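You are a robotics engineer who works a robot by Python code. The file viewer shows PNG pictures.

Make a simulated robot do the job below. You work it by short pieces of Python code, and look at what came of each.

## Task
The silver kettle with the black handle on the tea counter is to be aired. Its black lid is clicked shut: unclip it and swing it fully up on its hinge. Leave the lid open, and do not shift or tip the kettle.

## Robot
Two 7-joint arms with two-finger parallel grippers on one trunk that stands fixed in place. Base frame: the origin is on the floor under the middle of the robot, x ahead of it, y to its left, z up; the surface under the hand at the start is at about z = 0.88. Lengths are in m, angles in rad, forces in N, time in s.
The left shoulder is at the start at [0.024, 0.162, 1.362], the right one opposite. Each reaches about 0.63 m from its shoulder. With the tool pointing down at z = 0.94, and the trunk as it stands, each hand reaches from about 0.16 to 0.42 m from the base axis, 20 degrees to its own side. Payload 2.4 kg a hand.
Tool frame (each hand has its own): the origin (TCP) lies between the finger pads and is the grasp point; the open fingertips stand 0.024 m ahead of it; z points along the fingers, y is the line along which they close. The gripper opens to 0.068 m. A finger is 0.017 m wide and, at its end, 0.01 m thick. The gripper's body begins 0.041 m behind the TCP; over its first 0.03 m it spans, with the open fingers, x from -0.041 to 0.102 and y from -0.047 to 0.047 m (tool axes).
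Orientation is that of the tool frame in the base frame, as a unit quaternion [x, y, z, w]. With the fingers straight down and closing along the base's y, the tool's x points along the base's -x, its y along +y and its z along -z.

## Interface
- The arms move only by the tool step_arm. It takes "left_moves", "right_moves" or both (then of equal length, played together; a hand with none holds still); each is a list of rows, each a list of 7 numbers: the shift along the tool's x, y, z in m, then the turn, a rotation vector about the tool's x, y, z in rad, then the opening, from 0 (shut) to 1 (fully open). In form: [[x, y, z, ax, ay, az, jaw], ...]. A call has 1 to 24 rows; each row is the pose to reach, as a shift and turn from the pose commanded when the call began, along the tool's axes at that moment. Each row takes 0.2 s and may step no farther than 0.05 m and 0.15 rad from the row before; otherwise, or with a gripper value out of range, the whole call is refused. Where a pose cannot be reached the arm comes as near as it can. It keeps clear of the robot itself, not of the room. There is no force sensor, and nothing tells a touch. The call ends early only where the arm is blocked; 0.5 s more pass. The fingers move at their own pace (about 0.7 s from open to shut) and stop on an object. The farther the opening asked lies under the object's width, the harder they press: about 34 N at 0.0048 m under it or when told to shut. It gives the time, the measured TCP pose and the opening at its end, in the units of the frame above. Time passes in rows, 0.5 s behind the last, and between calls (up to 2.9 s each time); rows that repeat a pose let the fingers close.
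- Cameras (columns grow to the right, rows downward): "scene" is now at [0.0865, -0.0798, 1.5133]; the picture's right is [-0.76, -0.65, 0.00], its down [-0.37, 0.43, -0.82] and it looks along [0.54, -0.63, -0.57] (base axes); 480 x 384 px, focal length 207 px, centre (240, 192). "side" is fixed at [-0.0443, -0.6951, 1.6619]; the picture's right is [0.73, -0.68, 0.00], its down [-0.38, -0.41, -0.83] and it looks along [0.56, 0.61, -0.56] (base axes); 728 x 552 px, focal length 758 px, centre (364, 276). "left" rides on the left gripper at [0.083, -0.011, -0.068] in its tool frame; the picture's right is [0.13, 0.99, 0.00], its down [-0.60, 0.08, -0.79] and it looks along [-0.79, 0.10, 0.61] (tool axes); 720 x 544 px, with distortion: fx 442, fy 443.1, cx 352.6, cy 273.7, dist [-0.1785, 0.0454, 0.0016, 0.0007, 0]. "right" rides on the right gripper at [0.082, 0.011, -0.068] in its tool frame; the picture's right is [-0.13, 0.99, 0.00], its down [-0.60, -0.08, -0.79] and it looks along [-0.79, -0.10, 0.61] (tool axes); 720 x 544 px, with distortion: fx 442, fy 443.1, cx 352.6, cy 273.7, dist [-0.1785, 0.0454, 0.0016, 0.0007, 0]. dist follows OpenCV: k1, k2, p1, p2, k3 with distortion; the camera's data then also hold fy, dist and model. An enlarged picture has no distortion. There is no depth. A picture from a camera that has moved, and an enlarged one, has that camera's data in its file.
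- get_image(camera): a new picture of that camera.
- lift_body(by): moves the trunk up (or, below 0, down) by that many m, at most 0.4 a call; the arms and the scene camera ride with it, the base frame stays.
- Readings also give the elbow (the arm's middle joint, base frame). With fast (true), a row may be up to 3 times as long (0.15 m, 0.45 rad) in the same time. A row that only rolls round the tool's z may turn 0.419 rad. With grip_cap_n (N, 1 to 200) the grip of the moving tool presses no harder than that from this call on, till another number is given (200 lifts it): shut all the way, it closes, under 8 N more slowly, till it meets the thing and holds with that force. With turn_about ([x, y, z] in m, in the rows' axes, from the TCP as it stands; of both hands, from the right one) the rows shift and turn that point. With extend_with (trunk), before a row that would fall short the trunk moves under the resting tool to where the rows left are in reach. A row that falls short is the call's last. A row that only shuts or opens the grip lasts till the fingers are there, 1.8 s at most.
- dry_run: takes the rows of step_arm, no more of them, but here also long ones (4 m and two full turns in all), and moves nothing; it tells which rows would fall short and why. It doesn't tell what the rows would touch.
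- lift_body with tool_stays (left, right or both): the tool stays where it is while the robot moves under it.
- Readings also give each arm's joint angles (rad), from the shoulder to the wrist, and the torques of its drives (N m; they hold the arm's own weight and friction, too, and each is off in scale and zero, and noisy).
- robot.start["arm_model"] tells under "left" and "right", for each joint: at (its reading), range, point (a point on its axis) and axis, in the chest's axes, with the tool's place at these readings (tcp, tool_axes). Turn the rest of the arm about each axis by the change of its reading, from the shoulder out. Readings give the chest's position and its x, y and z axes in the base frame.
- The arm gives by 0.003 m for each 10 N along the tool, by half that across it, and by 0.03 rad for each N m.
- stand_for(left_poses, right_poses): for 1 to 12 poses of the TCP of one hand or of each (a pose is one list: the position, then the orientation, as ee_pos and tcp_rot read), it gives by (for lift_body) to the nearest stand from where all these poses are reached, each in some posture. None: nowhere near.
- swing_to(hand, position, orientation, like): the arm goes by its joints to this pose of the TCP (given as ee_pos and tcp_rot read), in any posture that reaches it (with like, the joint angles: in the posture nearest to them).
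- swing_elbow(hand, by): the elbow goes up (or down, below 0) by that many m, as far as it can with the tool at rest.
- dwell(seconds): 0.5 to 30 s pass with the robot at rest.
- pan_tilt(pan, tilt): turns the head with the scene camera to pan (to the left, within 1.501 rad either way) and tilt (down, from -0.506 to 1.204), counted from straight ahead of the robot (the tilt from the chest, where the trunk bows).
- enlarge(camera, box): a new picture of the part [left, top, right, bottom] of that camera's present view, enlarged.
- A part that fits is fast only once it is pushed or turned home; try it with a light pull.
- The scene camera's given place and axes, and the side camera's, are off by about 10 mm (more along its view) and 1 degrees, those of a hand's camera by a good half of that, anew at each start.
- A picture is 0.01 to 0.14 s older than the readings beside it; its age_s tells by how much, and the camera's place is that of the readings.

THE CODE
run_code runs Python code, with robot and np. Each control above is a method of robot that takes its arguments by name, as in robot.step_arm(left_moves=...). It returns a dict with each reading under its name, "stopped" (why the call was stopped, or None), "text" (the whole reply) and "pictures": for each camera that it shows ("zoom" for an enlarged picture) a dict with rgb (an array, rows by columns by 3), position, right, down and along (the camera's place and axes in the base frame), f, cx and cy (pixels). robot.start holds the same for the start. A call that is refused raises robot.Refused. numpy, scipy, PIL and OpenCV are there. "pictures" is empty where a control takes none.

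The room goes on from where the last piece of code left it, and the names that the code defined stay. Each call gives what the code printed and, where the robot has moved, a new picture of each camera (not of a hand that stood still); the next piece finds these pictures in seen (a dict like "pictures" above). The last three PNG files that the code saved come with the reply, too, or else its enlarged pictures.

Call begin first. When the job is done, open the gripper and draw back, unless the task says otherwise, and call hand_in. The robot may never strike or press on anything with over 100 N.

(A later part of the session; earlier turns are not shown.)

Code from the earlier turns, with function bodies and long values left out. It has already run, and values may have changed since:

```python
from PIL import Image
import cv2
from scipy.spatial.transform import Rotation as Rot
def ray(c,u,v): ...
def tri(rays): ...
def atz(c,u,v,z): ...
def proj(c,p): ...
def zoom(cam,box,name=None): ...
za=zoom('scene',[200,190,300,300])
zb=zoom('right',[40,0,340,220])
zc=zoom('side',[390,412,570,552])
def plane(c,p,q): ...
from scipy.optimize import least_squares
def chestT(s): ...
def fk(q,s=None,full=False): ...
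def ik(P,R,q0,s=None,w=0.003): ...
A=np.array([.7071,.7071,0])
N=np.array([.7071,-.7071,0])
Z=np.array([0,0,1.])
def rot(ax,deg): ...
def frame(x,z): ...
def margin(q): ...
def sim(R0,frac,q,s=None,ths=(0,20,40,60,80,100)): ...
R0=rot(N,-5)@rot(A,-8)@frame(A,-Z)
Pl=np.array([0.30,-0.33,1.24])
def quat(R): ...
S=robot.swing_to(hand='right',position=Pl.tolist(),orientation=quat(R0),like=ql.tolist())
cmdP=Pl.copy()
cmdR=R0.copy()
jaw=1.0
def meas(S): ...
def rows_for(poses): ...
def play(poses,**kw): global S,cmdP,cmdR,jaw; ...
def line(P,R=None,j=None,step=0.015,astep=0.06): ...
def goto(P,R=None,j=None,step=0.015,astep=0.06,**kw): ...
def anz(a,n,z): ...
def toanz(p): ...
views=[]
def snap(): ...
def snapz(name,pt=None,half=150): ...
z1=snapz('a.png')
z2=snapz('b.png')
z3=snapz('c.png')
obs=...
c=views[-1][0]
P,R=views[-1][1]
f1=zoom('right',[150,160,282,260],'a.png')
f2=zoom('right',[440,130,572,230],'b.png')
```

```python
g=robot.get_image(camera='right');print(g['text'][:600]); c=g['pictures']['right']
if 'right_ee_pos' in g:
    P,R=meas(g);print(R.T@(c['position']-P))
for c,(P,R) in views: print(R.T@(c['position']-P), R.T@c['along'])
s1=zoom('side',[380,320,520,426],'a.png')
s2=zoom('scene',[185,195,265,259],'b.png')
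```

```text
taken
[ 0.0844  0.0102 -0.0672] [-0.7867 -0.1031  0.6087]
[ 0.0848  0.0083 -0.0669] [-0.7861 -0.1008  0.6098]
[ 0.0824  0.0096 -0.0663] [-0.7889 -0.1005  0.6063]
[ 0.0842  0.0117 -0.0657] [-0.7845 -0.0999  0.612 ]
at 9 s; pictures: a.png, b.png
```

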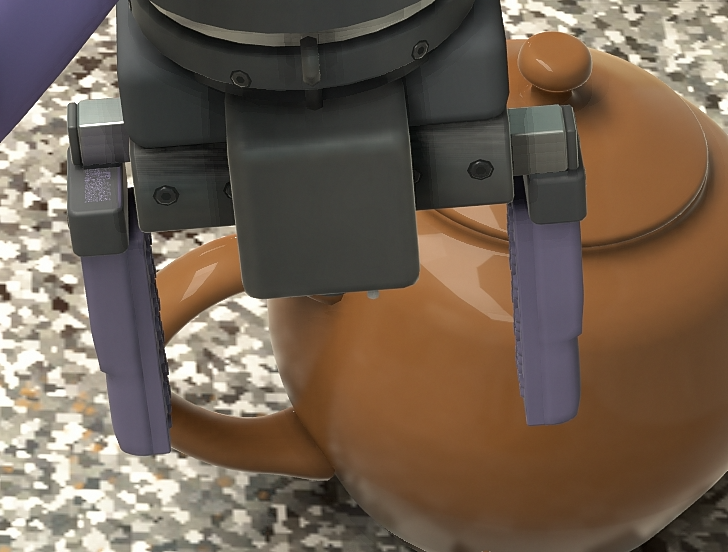

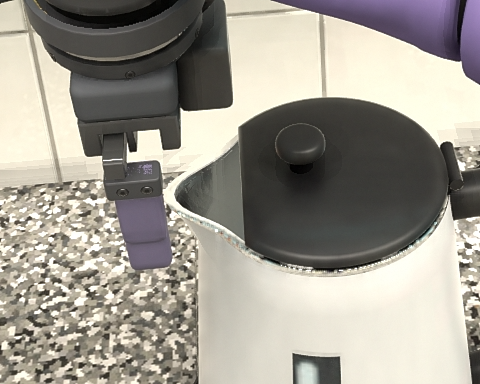

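```python
def pert(c,d,Rm=None):
    # d: 6 params in the camera's own axes
    M=np.c_[c['right'],c['down'],c['along']];M2=M@Rot.from_rotvec(d[3:]).as_matrix()
    e=dict(c);e['position']=np.array(c['position'])+M@d[:3];e['right'],e['down'],e['along']=M2.T;return e
def res_ray(c,u,v,p):
    o,d=ray(c,u,v);return np.cross(p-o,d)
P3,R3=views[-1][1]
hand={k:list(v) for k,v in obs.items()}
side={'knob':[(zc,374,181)],'h1':[(zc,335,497)],'h2':[(zc,461,500)],'c1':[(zc,195,146)],'c2':[(zc,514,154)]}
scene={'knob':[(za,186,101),(s2,300,144)],'h1':[(za,277,128),(s2,457,184)],'h2':[(za,272,103),(s2,447,146)],'c1':[(za,155,163),(s2,244,241)],'c2':[(za,152,92),(s2,240,126)]}
names=list(hand)
Rc=np.c_[[-0.128,0.9918,0],[-0.6047,-0.078,-0.7926],[-0.786,-0.1015,0.6096]]
def attool(z):
    e=dict(z);e['position']=np.array([.0825,.011,-.0675]);e['right'],e['down'],e['along']=Rc.T;return e
def F(x):
    dh,ds,dc=x[:6],x[6:12],x[12:18];yp=x[18];pts=x[19:].reshape(-1,3);r=[]
    for k,p in zip(names,pts):
        for c,u,v in hand[k]: r+=list(res_ray(pert(c,dh),u,v,p)/0.0012)
        for c,u,v in side[k]: r+=list(res_ray(pert(c,ds),u,v,p)/0.001)
        for c,u,v in scene[k]: r+=list(res_ray(pert(c,dc),u,v,p)/0.002)
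    for z,u,v,p in [(f1,328,140,(.0085,-yp,.024)),(f1,441,362,(-.0085,-yp,.024)),(f2,203,155,(.0085,yp,.024)),(f2,173,400,(-.0085,yp,.024))]:
        r+=list(res_ray(pert(attool(z),dh),u,v,np.array(p))/0.0006)
    for u,v,p in [(169,454,(-.0085,-yp,.024)),(527,424,(-.0085,yp,.024))]:
        r+=list(res_ray(pert(s1,ds),u,v,P3+R3@np.array(p))/0.001)
    r+=list(res_ray(pert(s2,dc),151.5,268,P3+R3@np.array([0,-.043,.023]))/0.002)
    r+=list(dh[:3]/0.004)+list(dh[3:]/0.008)+list(ds[:3]/0.01)+list(ds[3:]/0.015)+list(dc[:3]/0.01)+list(dc[3:]/0.015)+[(yp-0.035)/0.001]
    return np.array(r)
x0=np.r_[np.zeros(18),0.035,np.concatenate([tri([ray(*x) for x in hand[k]])[0] for k in names])]
sol=least_squares(F,x0,x_scale=0.01);x=sol.x
print(x[:6],x[6:12],x[12:18],x[18],np.sqrt(np.mean(sol.fun**2)))
cov=np.linalg.inv(sol.jac.T@sol.jac);sd=np.sqrt(np.diag(cov))
PT={k:p for k,p in zip(names,x[19:].reshape(-1,3))}
for i,k in enumerate(names): print(k,toanz(PT[k]),sd[19+3*i:22+3*i])
DH,DS,DC=x[:6],x[6:12],x[12:18]
d=PT['c2']-PT['c1'];print('edge dir',toanz(d/np.linalg.norm(d)));d=PT['h2']-PT['h1'];print('hinge dir',toanz(d/np.linalg.norm(d)))
d=(PT['c2']+PT['c1']-PT['h2']-PT['h1'])/2;print('axis',toanz(d))
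# knob size
for z,w in [(z1,101),(z2,120),(z3,102),(zc,100)]: print(w/z['f']*np.linalg.norm(PT['knob']-z['position']))
print('stem foot',toanz(tri([ray(pert(z3,DH),371,205),ray(pert(s2,DC),301,167),ray(pert(zc,DS),368,222)])[0]))
```

```text
[ 0.0017 -0.0005  0.005  -0.0063  0.0028  0.0034] [ 0.0045 -0.002   0.0009 -0.0039  0.0075 -0.0006] [ 0.0013 -0.0055 -0.0034 -0.0058  0.004   0.0117] 0.03498375435482543 0.43563442324221474
knob [-0.0181  0.5637  1.1152] [0.0007 0.0008 0.001 ]
h1 [-0.0933  0.5493  1.0949] [0.0009 0.0009 0.0012]
h2 [-0.0926  0.5776  1.095 ] [0.0009 0.0011 0.0012]
c1 [0.0119 0.5236 1.0924] [0.0007 0.0006 0.0011]
c2 [0.0117 0.6036 1.0934] [0.0008 0.0009 0.0013]
edge dir [-0.0024  0.9999  0.0124]
hinge dir [0.0238 0.9997 0.003 ]
axis [ 0.1048  0.0002 -0.002 ]
0.025777737146542946
0.025659461023853865
0.025719997537844982
0.025124356745933597
stem foot [-0.0177  0.5641  1.1002]
at 9 s; pictures: none, as the robot has not moved
```

```python
K=anz(-0.0181,0.5637,1.1152);H=anz(-0.093,0.5637,1.094)
DG=0.015
Pg=K-DG*R0[:,2]
goto(anz(0.035,0.54,1.168),R0,0.62)
goto(Pg-0.025*R0[:,2],R0,0.62,step=0.01)
def arc(th,frac=0.7):
    R=rot(N,th*frac)@R0;k=H+rot(N,th)@(K-H);return k-DG*R[:,2],R
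d=robot.dry_run(right_moves=rows_for([(*arc(t),0.62) for t in range(0,111,5)]));print(d['text'])
za_=zoom('scene',[200,190,280,254],'a.png');zb_=zoom('side',[410,400,550,506],'b.png')
```

```text
stop None p [ 0.4061 -0.3572  1.1685] err [-0.0005 -0.0001  0.0005] [ 0.002 -0.    -0.001] w 0.0421 q [1.206, 0.963, -1.054, 1.223, 1.134, -1.67, 2.524] tau [8.73, 1.82, 2.72, 0.15, -0.17, 0.01, -0.02]
stop None p [ 0.3851 -0.4058  1.1538] err [ 0.0008 -0.0008 -0.0009] [ 0.004  0.001 -0.001] w 0.0421 q [1.134, 1.073, -1.028, 1.182, 1.162, -1.583, 2.393] tau [7.83, 3.17, 2.97, 0.47, -0.17, -0.04, 0.02]
right hand would fall short: row 22, 23 (row 22: the arm is stretched; short by 0.008 m and 0.052 rad; the last pose is in reach with the trunk moved by -0.1 m; with extend_with the robot looks for a place from which the rows are in reach)
at 11 s; pictures: scene, right, side, a.png, b.png
```

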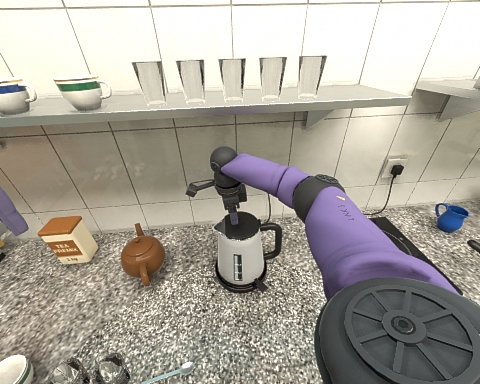

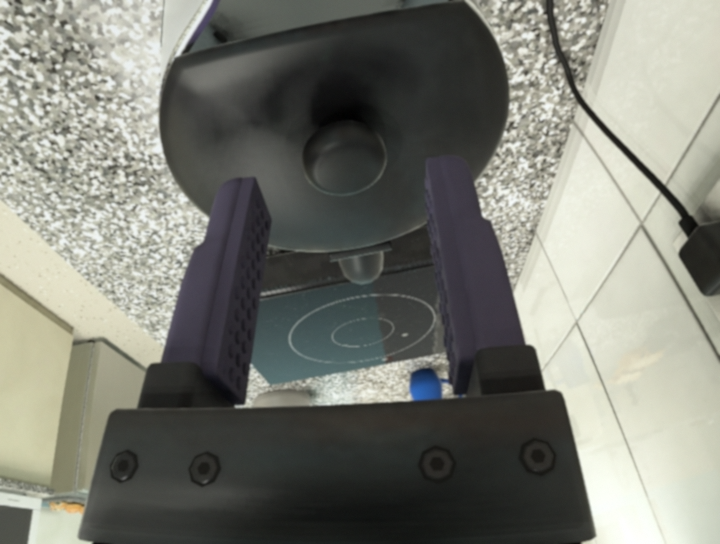

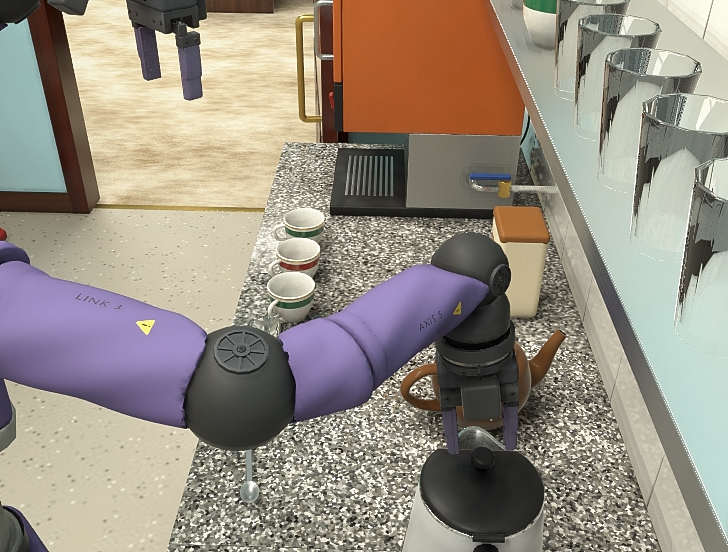

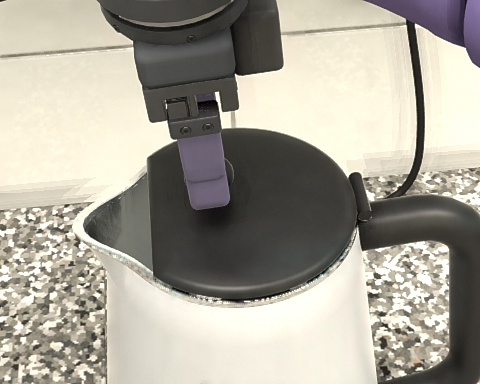

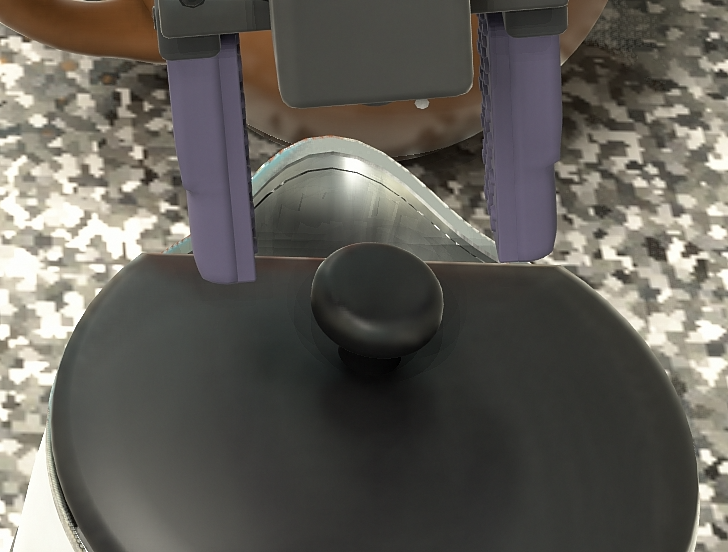

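```python
print('pred',proj(pert(seen['right'],DH),K),'seen (345,157)')
goto(Pg,R0,0.62,step=0.005)
za_=zoom('scene',[200,190,280,254],'a.png');zb_=zoom('side',[410,400,550,506],'b.png');zc_=zoom('right',[220,130,490,334],'c.png')
print(proj(pert(zc_,DH),K))
```

```text
pred [344.3424 157.3609] seen (345,157)
stop None p [ 0.385  -0.4089  1.1288] err [-0.0002  0.0001 -0.0012] [ 0.001 -0.003 -0.   ] w 0.0421 q [1.084, 1.049, -1.033, 1.129, 1.152, -1.511, 2.375] tau [7.84, 3.96, 2.69, 0.52, -0.11, 0.04, 0.03]
[329.5659 253.1604]
at 12 s; pictures: scene, right, side, a.png, b.png, c.png
```

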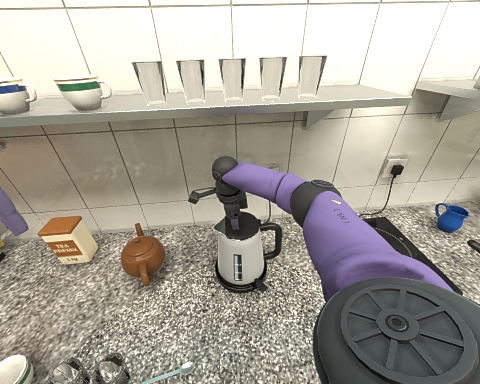

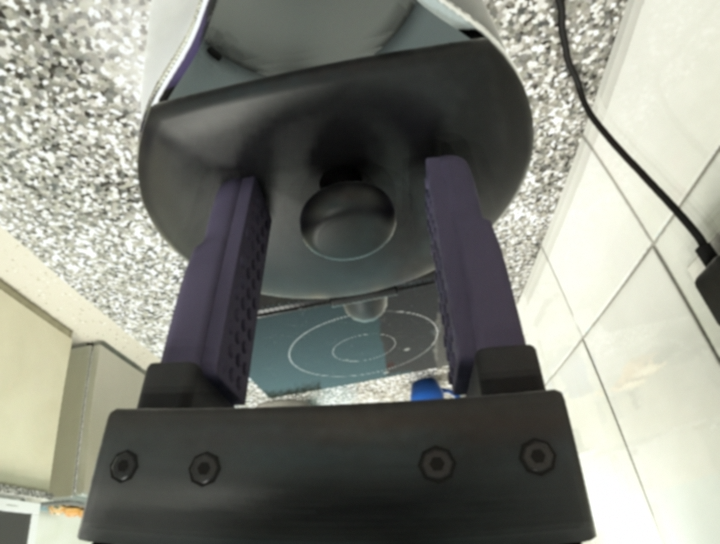

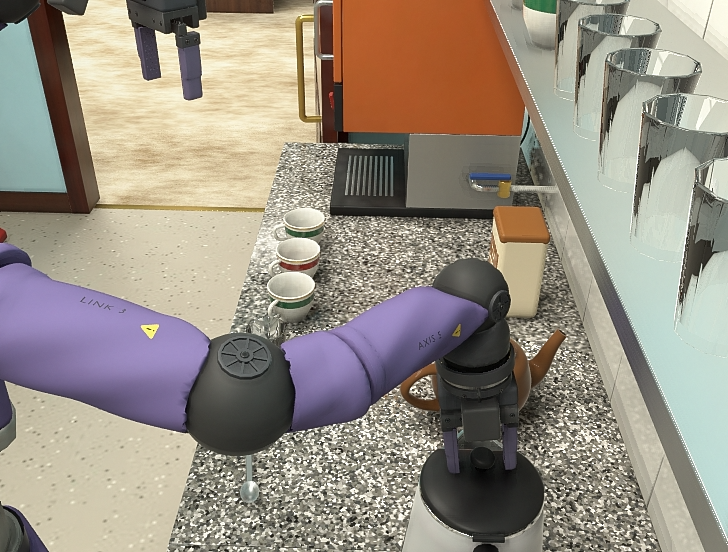

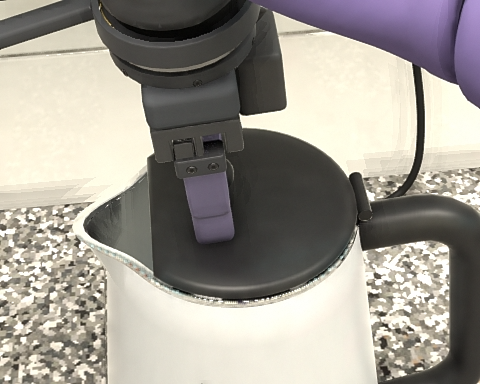

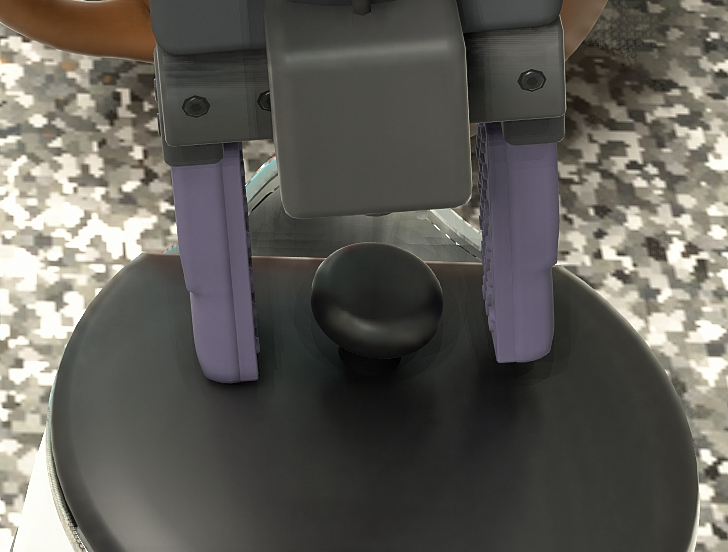

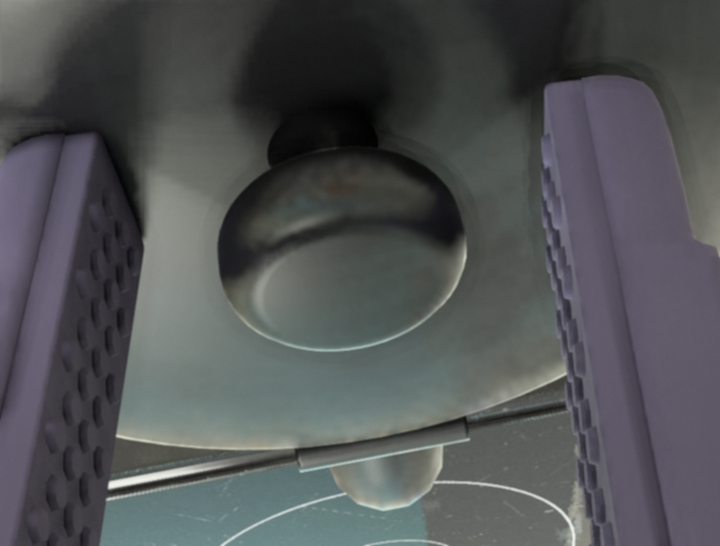

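```python
play([(Pg,R0,0.0)]*3,grip_cap_n=20)
r0s=zoom('side',[400,432,560,552]);r0c=zoom('scene',[195,205,295,300])
TH=0
def lid_to(th,step=1.0,frac=0.7,**kw):
    global TH
    n=int(np.ceil(abs(th-TH)/step));ps=[(*arc(t,frac),jaw) for t in np.linspace(TH,th,n+1)[1:]]
    for i in range(0,len(ps),24): play(ps[i:i+24],**kw)
    TH=th
def check():
    s=zoom('side',[400,432,560,552]);c=zoom('scene',[195,205,295,300])
    Image.fromarray(np.hstack([r0s['rgb'],s['rgb']])).save('a.png');Image.fromarray(np.hstack([r0c['rgb'],c['rgb']])).save('b.png')
lid_to(3,0.5);check()
```

```text
stop None p [ 0.3863 -0.4095  1.1296] err [ 0.0011 -0.0005 -0.0004] [ 0.001 -0.003 -0.   ] w 0.0226 q [1.084, 1.047, -1.031, 1.126, 1.15, -1.511, 2.372] tau [7.08, 4.29, 2.46, 0.24, -0.07, -0.19, -0.06]
stop None p [ 0.3843 -0.4092  1.133 ] err [ 0.0003  0.001  -0.0009] [ 0.001 -0.001  0.002] w 0.0226 q [1.072, 1.075, -1.012, 1.154, 1.18, -1.496, 2.368] tau [7.14, 4.16, 2.62, 0.61, 0.02, -0.2, 0.01]
at 16 s; pictures: scene, right, side, a.png, b.png
```

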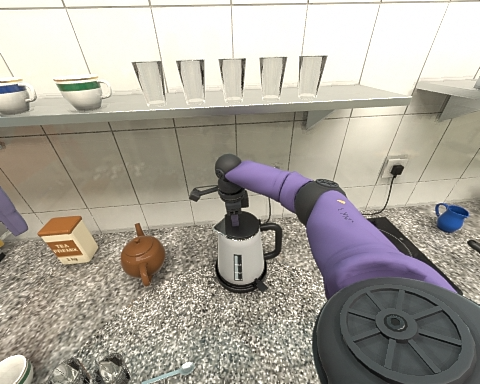

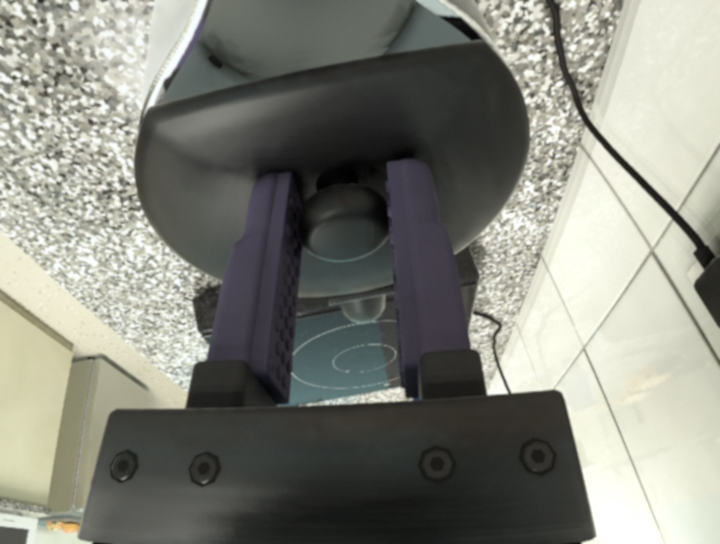

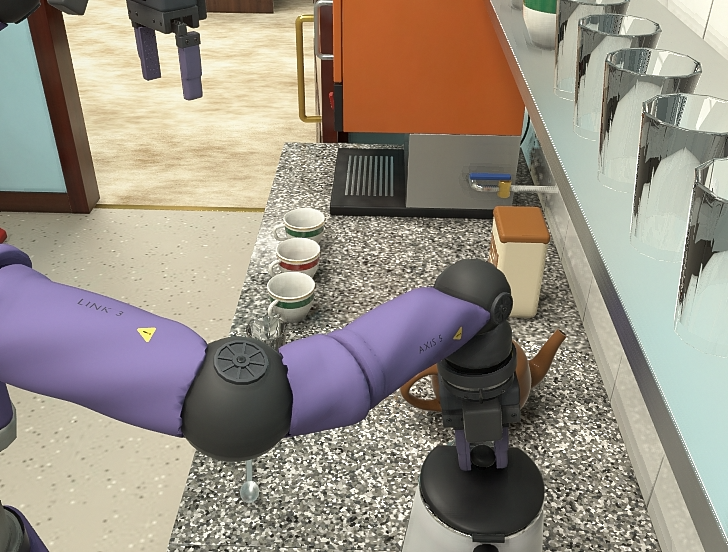

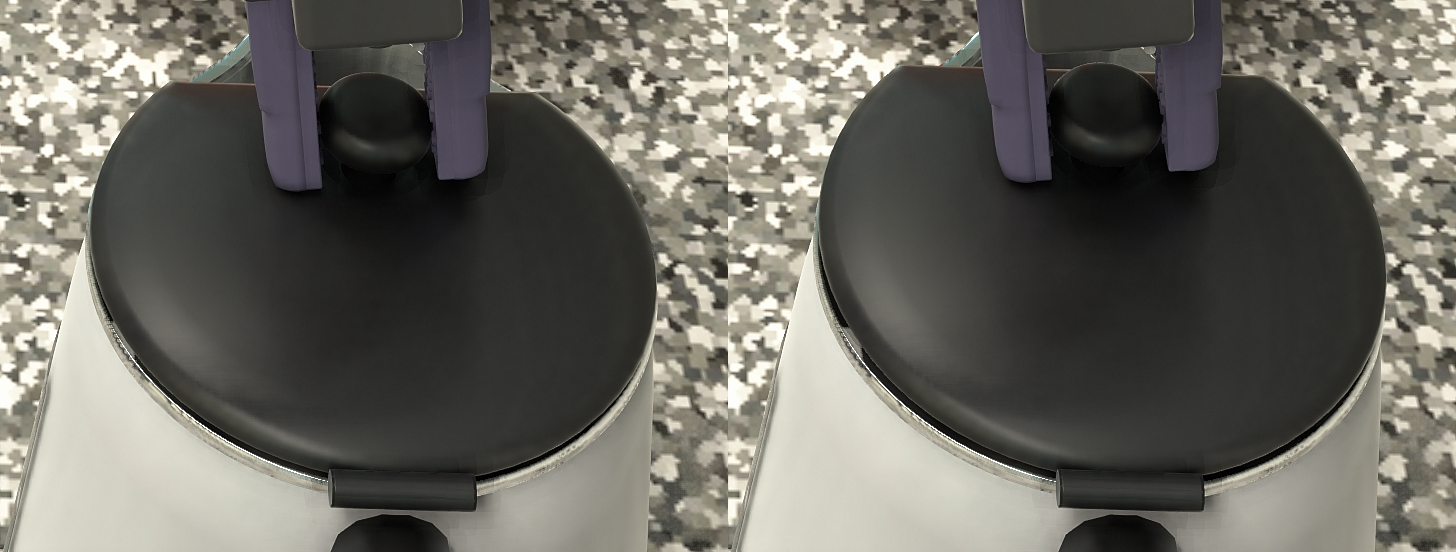

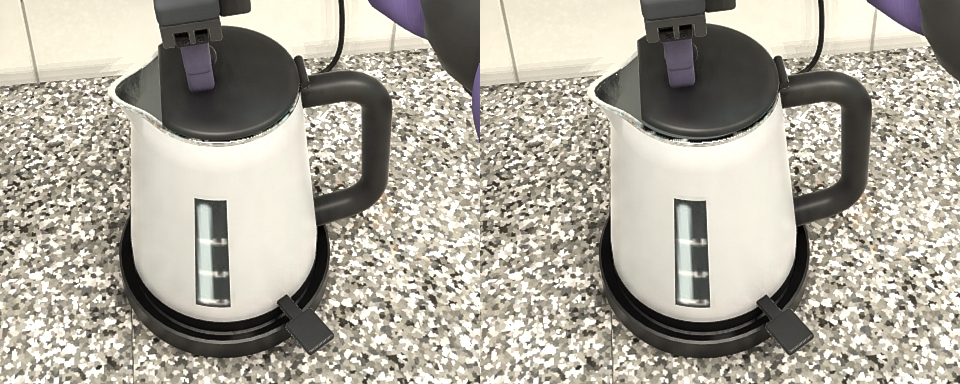

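```python
lid_to(14,0.7);check()
```

```text
stop None p [ 0.377  -0.4167  1.1466] err [-0.0012 -0.0007 -0.0009] [-0.004  0.001  0.005] w 0.0226 q [1.019, 1.175, -0.942, 1.223, 1.299, -1.428, 2.339] tau [6.28, 4.42, 2.8, 0.13, 0.09, -0.36, -0.02]
at 19 s; pictures: scene, right, side, a.png, b.png
```

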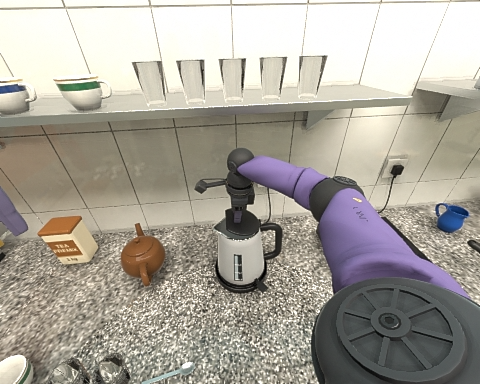

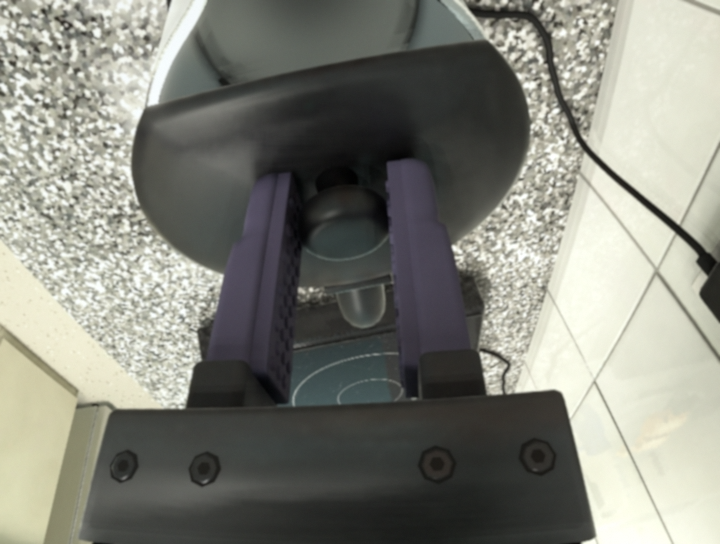

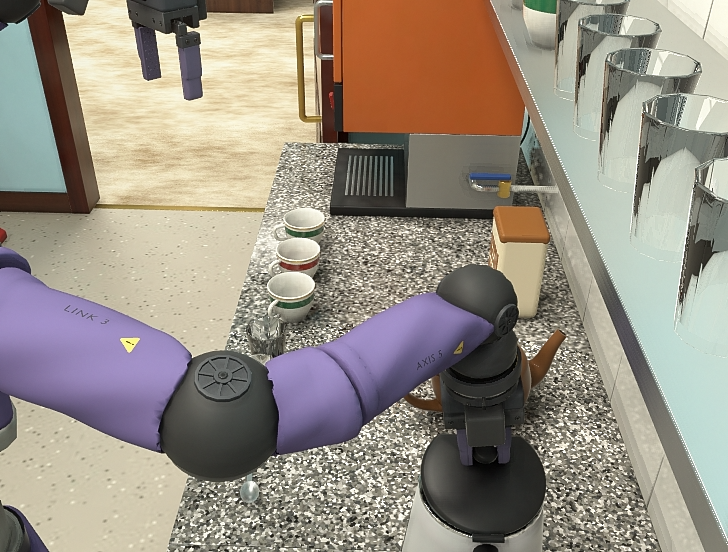

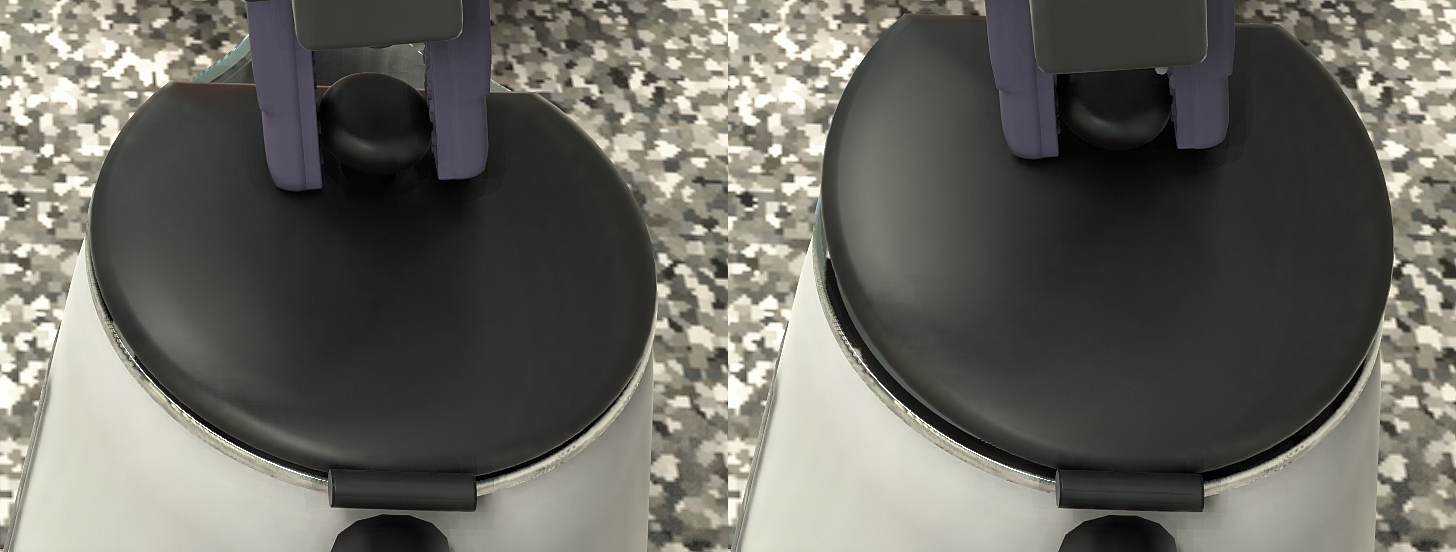

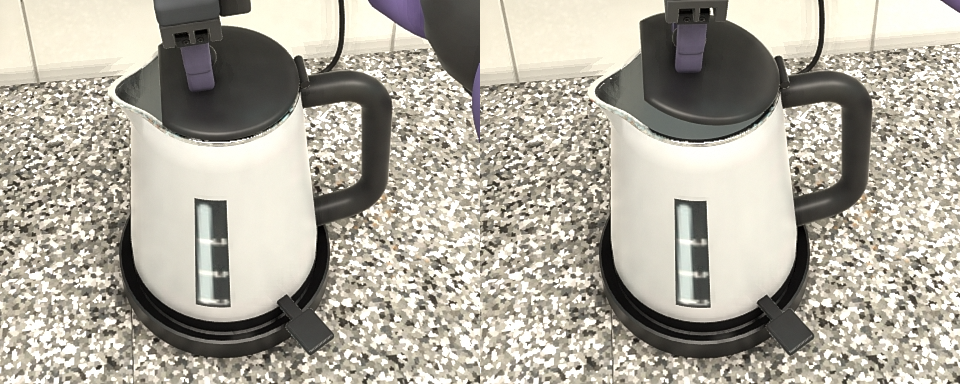

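```python
play([(cmdP,cmdR,0.0)]*2,grip_cap_n=8)
r0c=r0c
def check():
    s=zoom('side',[400,432,560,552]);c=zoom('scene',[195,205,295,300]);c2=zoom('scene',[195,170,315,266],'c.png')
    Image.fromarray(np.hstack([r0s['rgb'],s['rgb']])).save('a.png');Image.fromarray(np.hstack([r0c['rgb'],c['rgb']])).save('b.png')
    return s,c,c2
lid_to(42,1.25);_=check()
```

```text
stop None p [ 0.377  -0.4167  1.1466] err [-0.0012 -0.0007 -0.0009] [-0.004  0.001  0.005] w 0.023 q [1.018, 1.176, -0.942, 1.223, 1.3, -1.428, 2.339] tau [5.98, 4.82, 2.43, 0.02, 0.08, -0.32, -0.05]
stop None p [ 0.3572 -0.4389  1.1728] err [ 0.0009 -0.001  -0.0006] [ 0.002 -0.004 -0.001] w 0.023 q [0.81, 1.419, -0.808, 1.257, 1.765, -1.18, 2.119] tau [4.89, 5.69, 2.71, -0.5, 0.07, -0.32, 0.02]
at 24 s; pictures: scene, right, side, c.png, a.png, b.png
```

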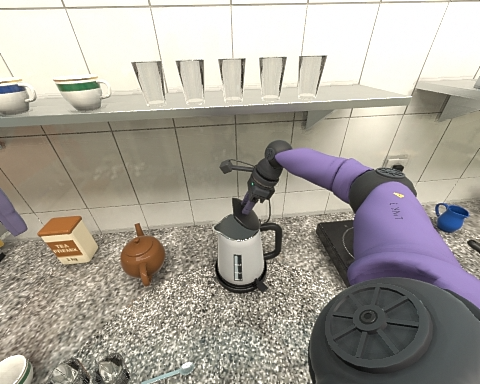

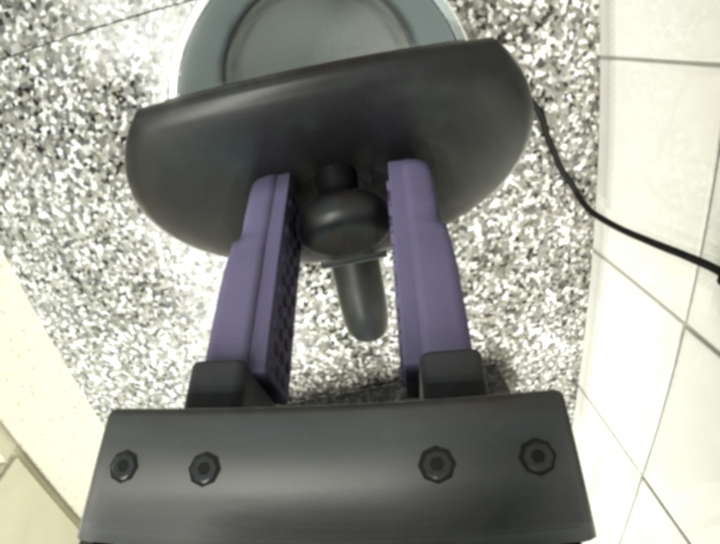

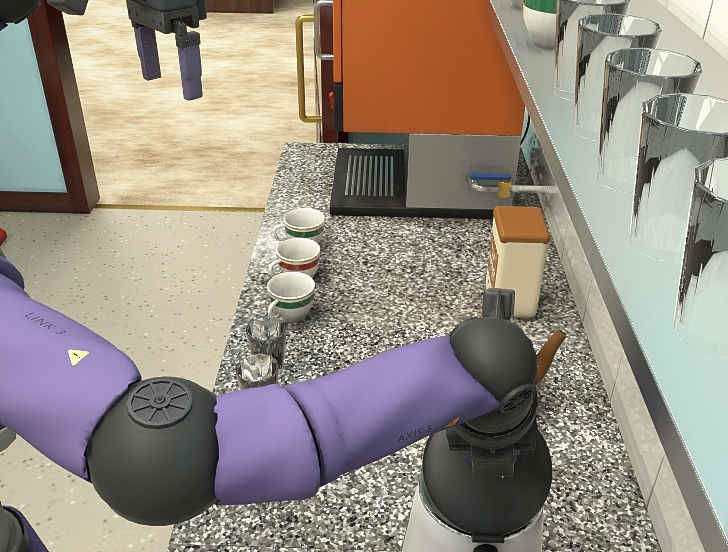

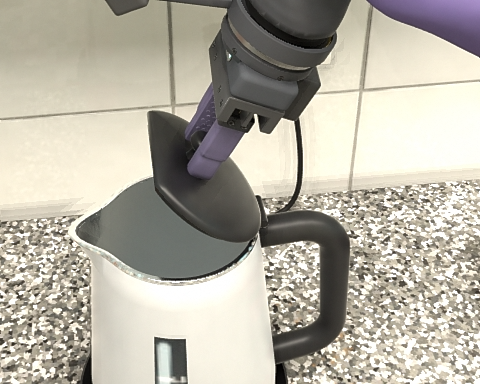

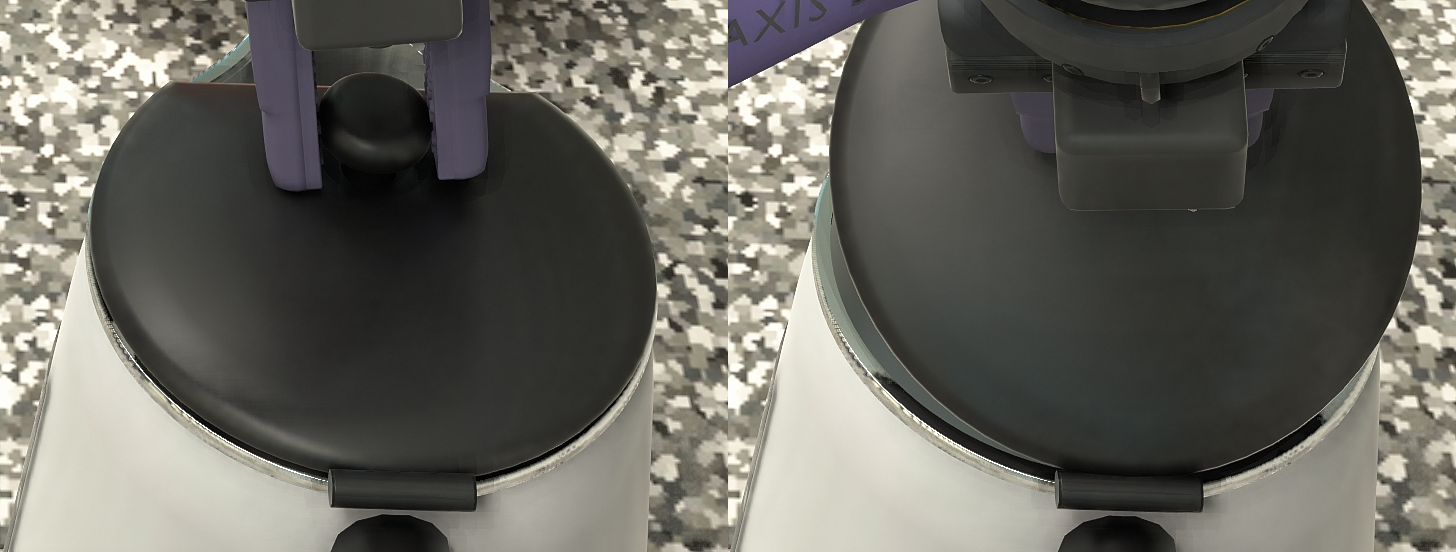

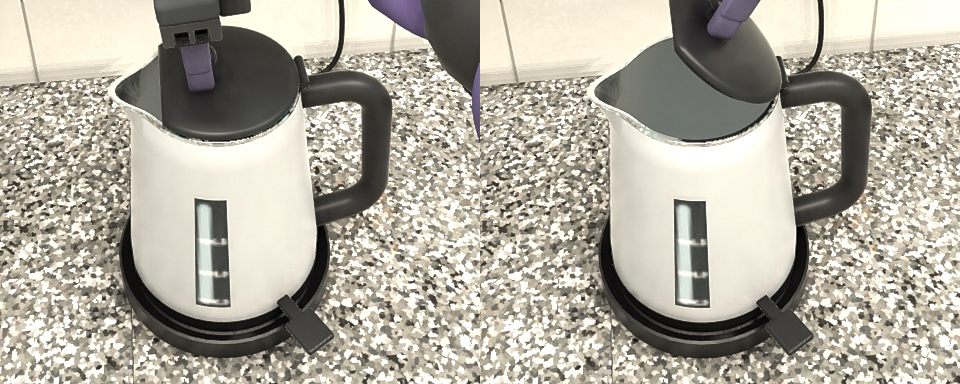

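```python
def gray(z): 
    g=cv2.cvtColor(z['rgb'],cv2.COLOR_RGB2GRAY).astype(np.float32);return g
def shift(g0,g1,box,m=14):
    l,t,r,b=box;T=g0[t:b,l:r];I=g1[t-m:b+m,l-m:r+m]
    M=cv2.matchTemplate(I,T,cv2.TM_CCOEFF_NORMED);y,x=np.unravel_index(M.argmax(),M.shape)
    def sub(a,b,c): return 0.5*(a-c)/(a-2*b+c)
    if 0<x<2*m and 0<y<2*m: return np.array([x-m+sub(*M[y,x-1:x+2]),y-m+sub(*M[y-1:y+2,x])]),M.max()
    return np.array([x-m,y-m],float),M.max()
def kettle_shift():
    c=zoom('scene',[195,205,295,300]);g0,g1=gray(r0c),gray(c)
    bg,q=shift(g0,g1,(20,150,100,300))
    out={k:shift(g0,g1,b) for k,b in {'window':(185,190,240,315),'spout':(112,84,150,112),'lever':(278,295,330,345)}.items()}
    print('bg',bg.round(1),{k:((v[0]-bg).round(1).tolist(),round(float(v[1]),2)) for k,v in out.items()},'(px, ~0.6 mm each)')
    return max(np.linalg.norm(v[0]-bg) for v in out.values())
kettle_shift()
lid_to(56,1.25);kettle_shift()
lid_to(68,1.0);kettle_shift();_=check()
```

```text
bg [-0.9  0.2] {'window': ([0.2, 0.4], 0.98), 'spout': ([0.2, 0.4], 0.94), 'lever': ([0.1, 0.1], 0.97)} (px, ~0.6 mm each)
stop None p [ 0.3427 -0.4509  1.1801] err [ 0.0001  0.0007 -0.0001] [ 0.002 -0.003 -0.001] w 0.0231 q [0.677, 1.515, -0.792, 1.194, 2.108, -1.073, 1.885] tau [3.02, 7.54, 2.07, -0.57, -0.03, -0.1, -0.11]
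bg [-0.8  0.1] {'window': ([0.2, 0.1], 0.98), 'spout': ([-0.1, 0.1], 0.96), 'lever': ([0.1, -0.1], 0.97)} (px, ~0.6 mm each)
stop None p [ 0.3302 -0.464   1.1819] err [ 0.      0.     -0.0004] [0.001 0.002 0.003] w 0.0231 q [0.586, 1.545, -0.806, 1.079, 2.417, -1.07, 1.644] tau [3.9, 8.41, 2.79, -1.34, 0.04, 0.53, -0.1]
bg [-1.  -0.2] {'window': ([-0.0, -0.5], 0.99), 'spout': ([0.2, 0.0], 0.97), 'lever': ([-0.2, -0.7], 0.97)} (px, ~0.6 mm each)
at 30 s; pictures: scene, right, side, c.png, a.png, b.png
```

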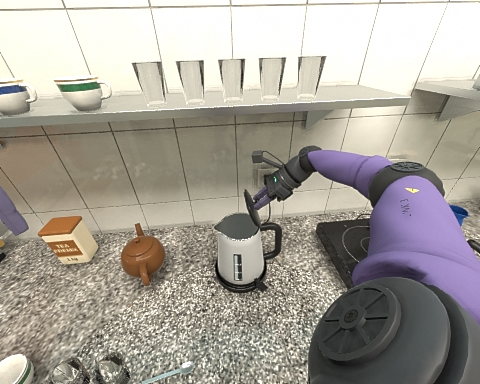

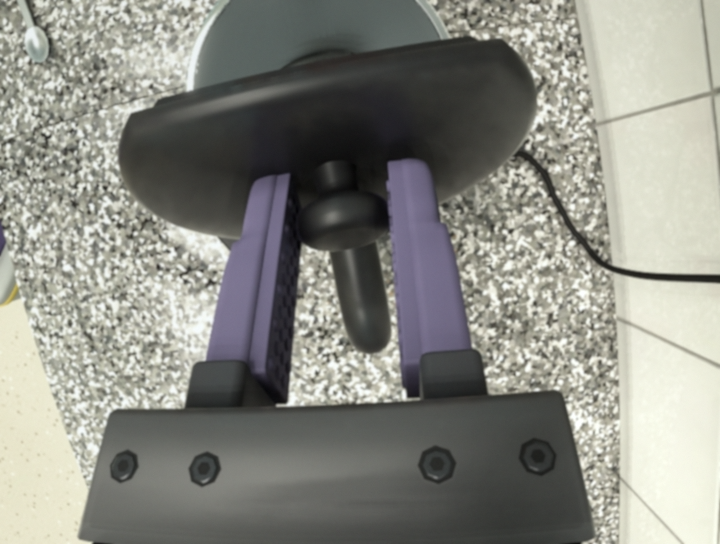

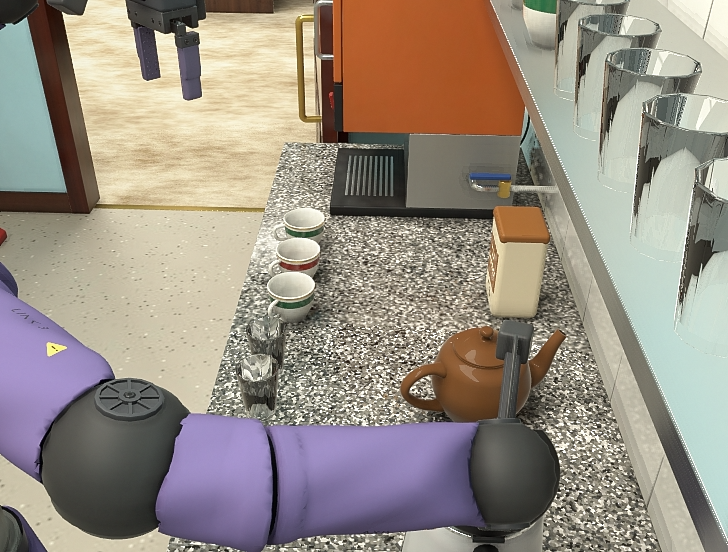

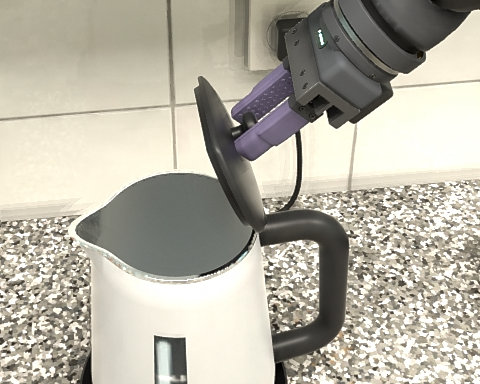

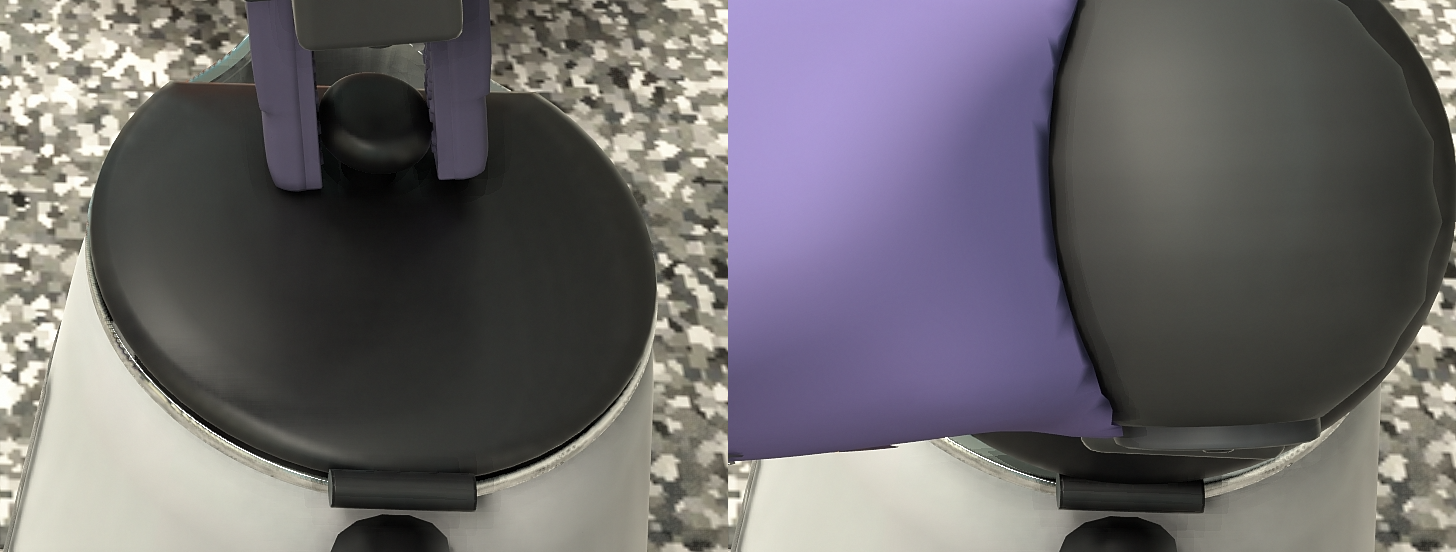

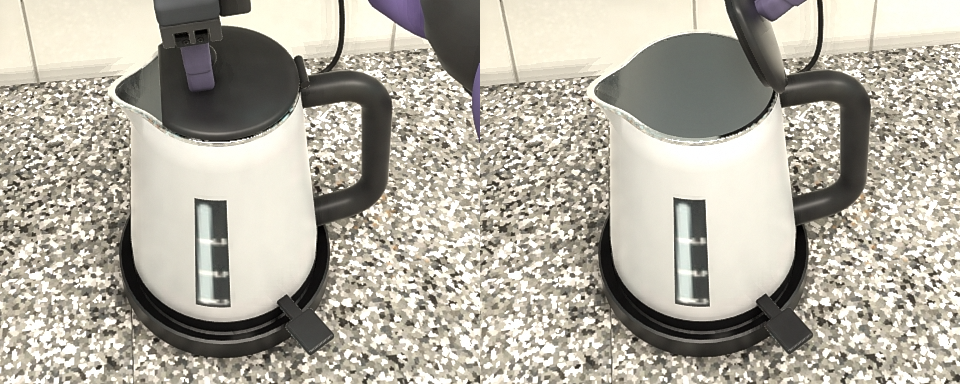

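```python
play([(cmdP,cmdR,0.0)]*2,grip_cap_n=4);kettle_shift()
for t in (71,74,77,80,83,86):
    lid_to(t,0.75);print(t)
    if kettle_shift()>1.6: break
_=check()
```

```text
stop None p [ 0.3303 -0.4642  1.1819] err [ 0.0001 -0.0002 -0.0004] [0.005 0.001 0.001] w 0.0233 q [0.592, 1.536, -0.803, 1.068, 2.41, -1.08, 1.646] tau [4.08, 7.39, 2.72, -1.51, -0.04, 0.48, 0.0]
bg [-1.  -0.3] {'window': ([-0.1, -0.7], 1.0), 'spout': ([0.3, 0.0], 0.95), 'lever': ([-0.3, -0.8], 0.96)} (px, ~0.6 mm each)
stop None p [ 0.3268 -0.468   1.1839] err [-0.0002 -0.0008  0.0016] [0.005 0.002 0.005] w 0.0234 q [0.562, 1.55, -0.813, 1.052, 2.499, -1.08, 1.583] tau [3.47, 8.75, 2.8, -1.26, 0.36, 0.37, -0.02]
71
bg [-1.1 -0. ] {'window': ([0.1, -0.2], 0.99), 'spout': ([-0.0, 0.2], 0.96), 'lever': ([0.0, -0.4], 0.95)} (px, ~0.6 mm each)
stop None p [ 0.3247 -0.4693  1.1826] err [0.0008 0.001  0.0006] [ 0.001  0.002 -0.001] w 0.0234 q [0.539, 1.553, -0.824, 1.025, 2.574, -1.084, 1.527] tau [3.31, 7.4, 2.43, -1.48, 0.04, 0.18, -0.04]
74
bg [-1.2 -0.1] {'window': ([0.1, -0.3], 0.99), 'spout': ([-0.0, 0.2], 0.97), 'lever': ([-0.1, -0.6], 0.95)} (px, ~0.6 mm each)
stop None p [ 0.3207 -0.4741  1.1821] err [-0.     -0.0006  0.0006] [0.001 0.002 0.001] w 0.0234 q [0.522, 1.545, -0.827, 0.976, 2.644, -1.115, 1.468] tau [3.13, 7.74, 2.19, -1.15, -0.02, 0.23, -0.01]
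77
bg [-1.1 -0.1] {'window': ([0.1, -0.4], 0.99), 'spout': ([0.1, 0.1], 0.97), 'lever': ([-0.1, -0.7], 0.96)} (px, ~0.6 mm each)
stop None p [ 0.3186 -0.4774  1.1813] err [ 0.001  -0.0008  0.0005] [0.003 0.004 0.005] w 0.0234 q [0.51, 1.529, -0.826, 0.925, 2.693, -1.15, 1.422] tau [3.41, 7.62, 2.26, -1.36, 0.07, 0.3, 0.01]
80
bg [-1.3 -0.1] {'window': ([-0.0, -0.5], 0.98), 'spout': ([0.1, 0.2], 0.96), 'lever': ([-0.2, -0.8], 0.95)} (px, ~0.6 mm each)
stop None p [ 0.3164 -0.4814  1.1813] err [ 0.0019 -0.0017  0.0015] [-0.002  0.002  0.002] w 0.0234 q [0.487, 1.52, -0.829, 0.887, 2.761, -1.173, 1.372] tau [3.03, 7.93, 1.84, -1.74, -0.1, 0.1, -0.04]
83
bg [-0.9 -0.1] {'window': ([0.2, -0.7], 0.98), 'spout': ([0.3, -0.1], 0.96), 'lever': ([-0.0, -0.8], 0.96)} (px, ~0.6 mm each)
stop None p [ 0.3137 -0.4826  1.1792] err [0.0022 0.0002 0.0005] [ 0.003 -0.001  0.005] w 0.0237 q [0.482, 1.489, -0.82, 0.813, 2.796, -1.227, 1.33] tau [2.72, 9.08, 1.83, -2.39, -0.25, 0.31, -0.09]
86
bg [ 0.  -0.3] {'window': ([2.0, -1.4], 0.98), 'spout': ([2.7, -1.5], 0.92), 'lever': ([0.4, -0.8], 0.9)} (px, ~0.6 mm each)
at 36 s; pictures: scene, right, side, c.png, a.png, b.png
```

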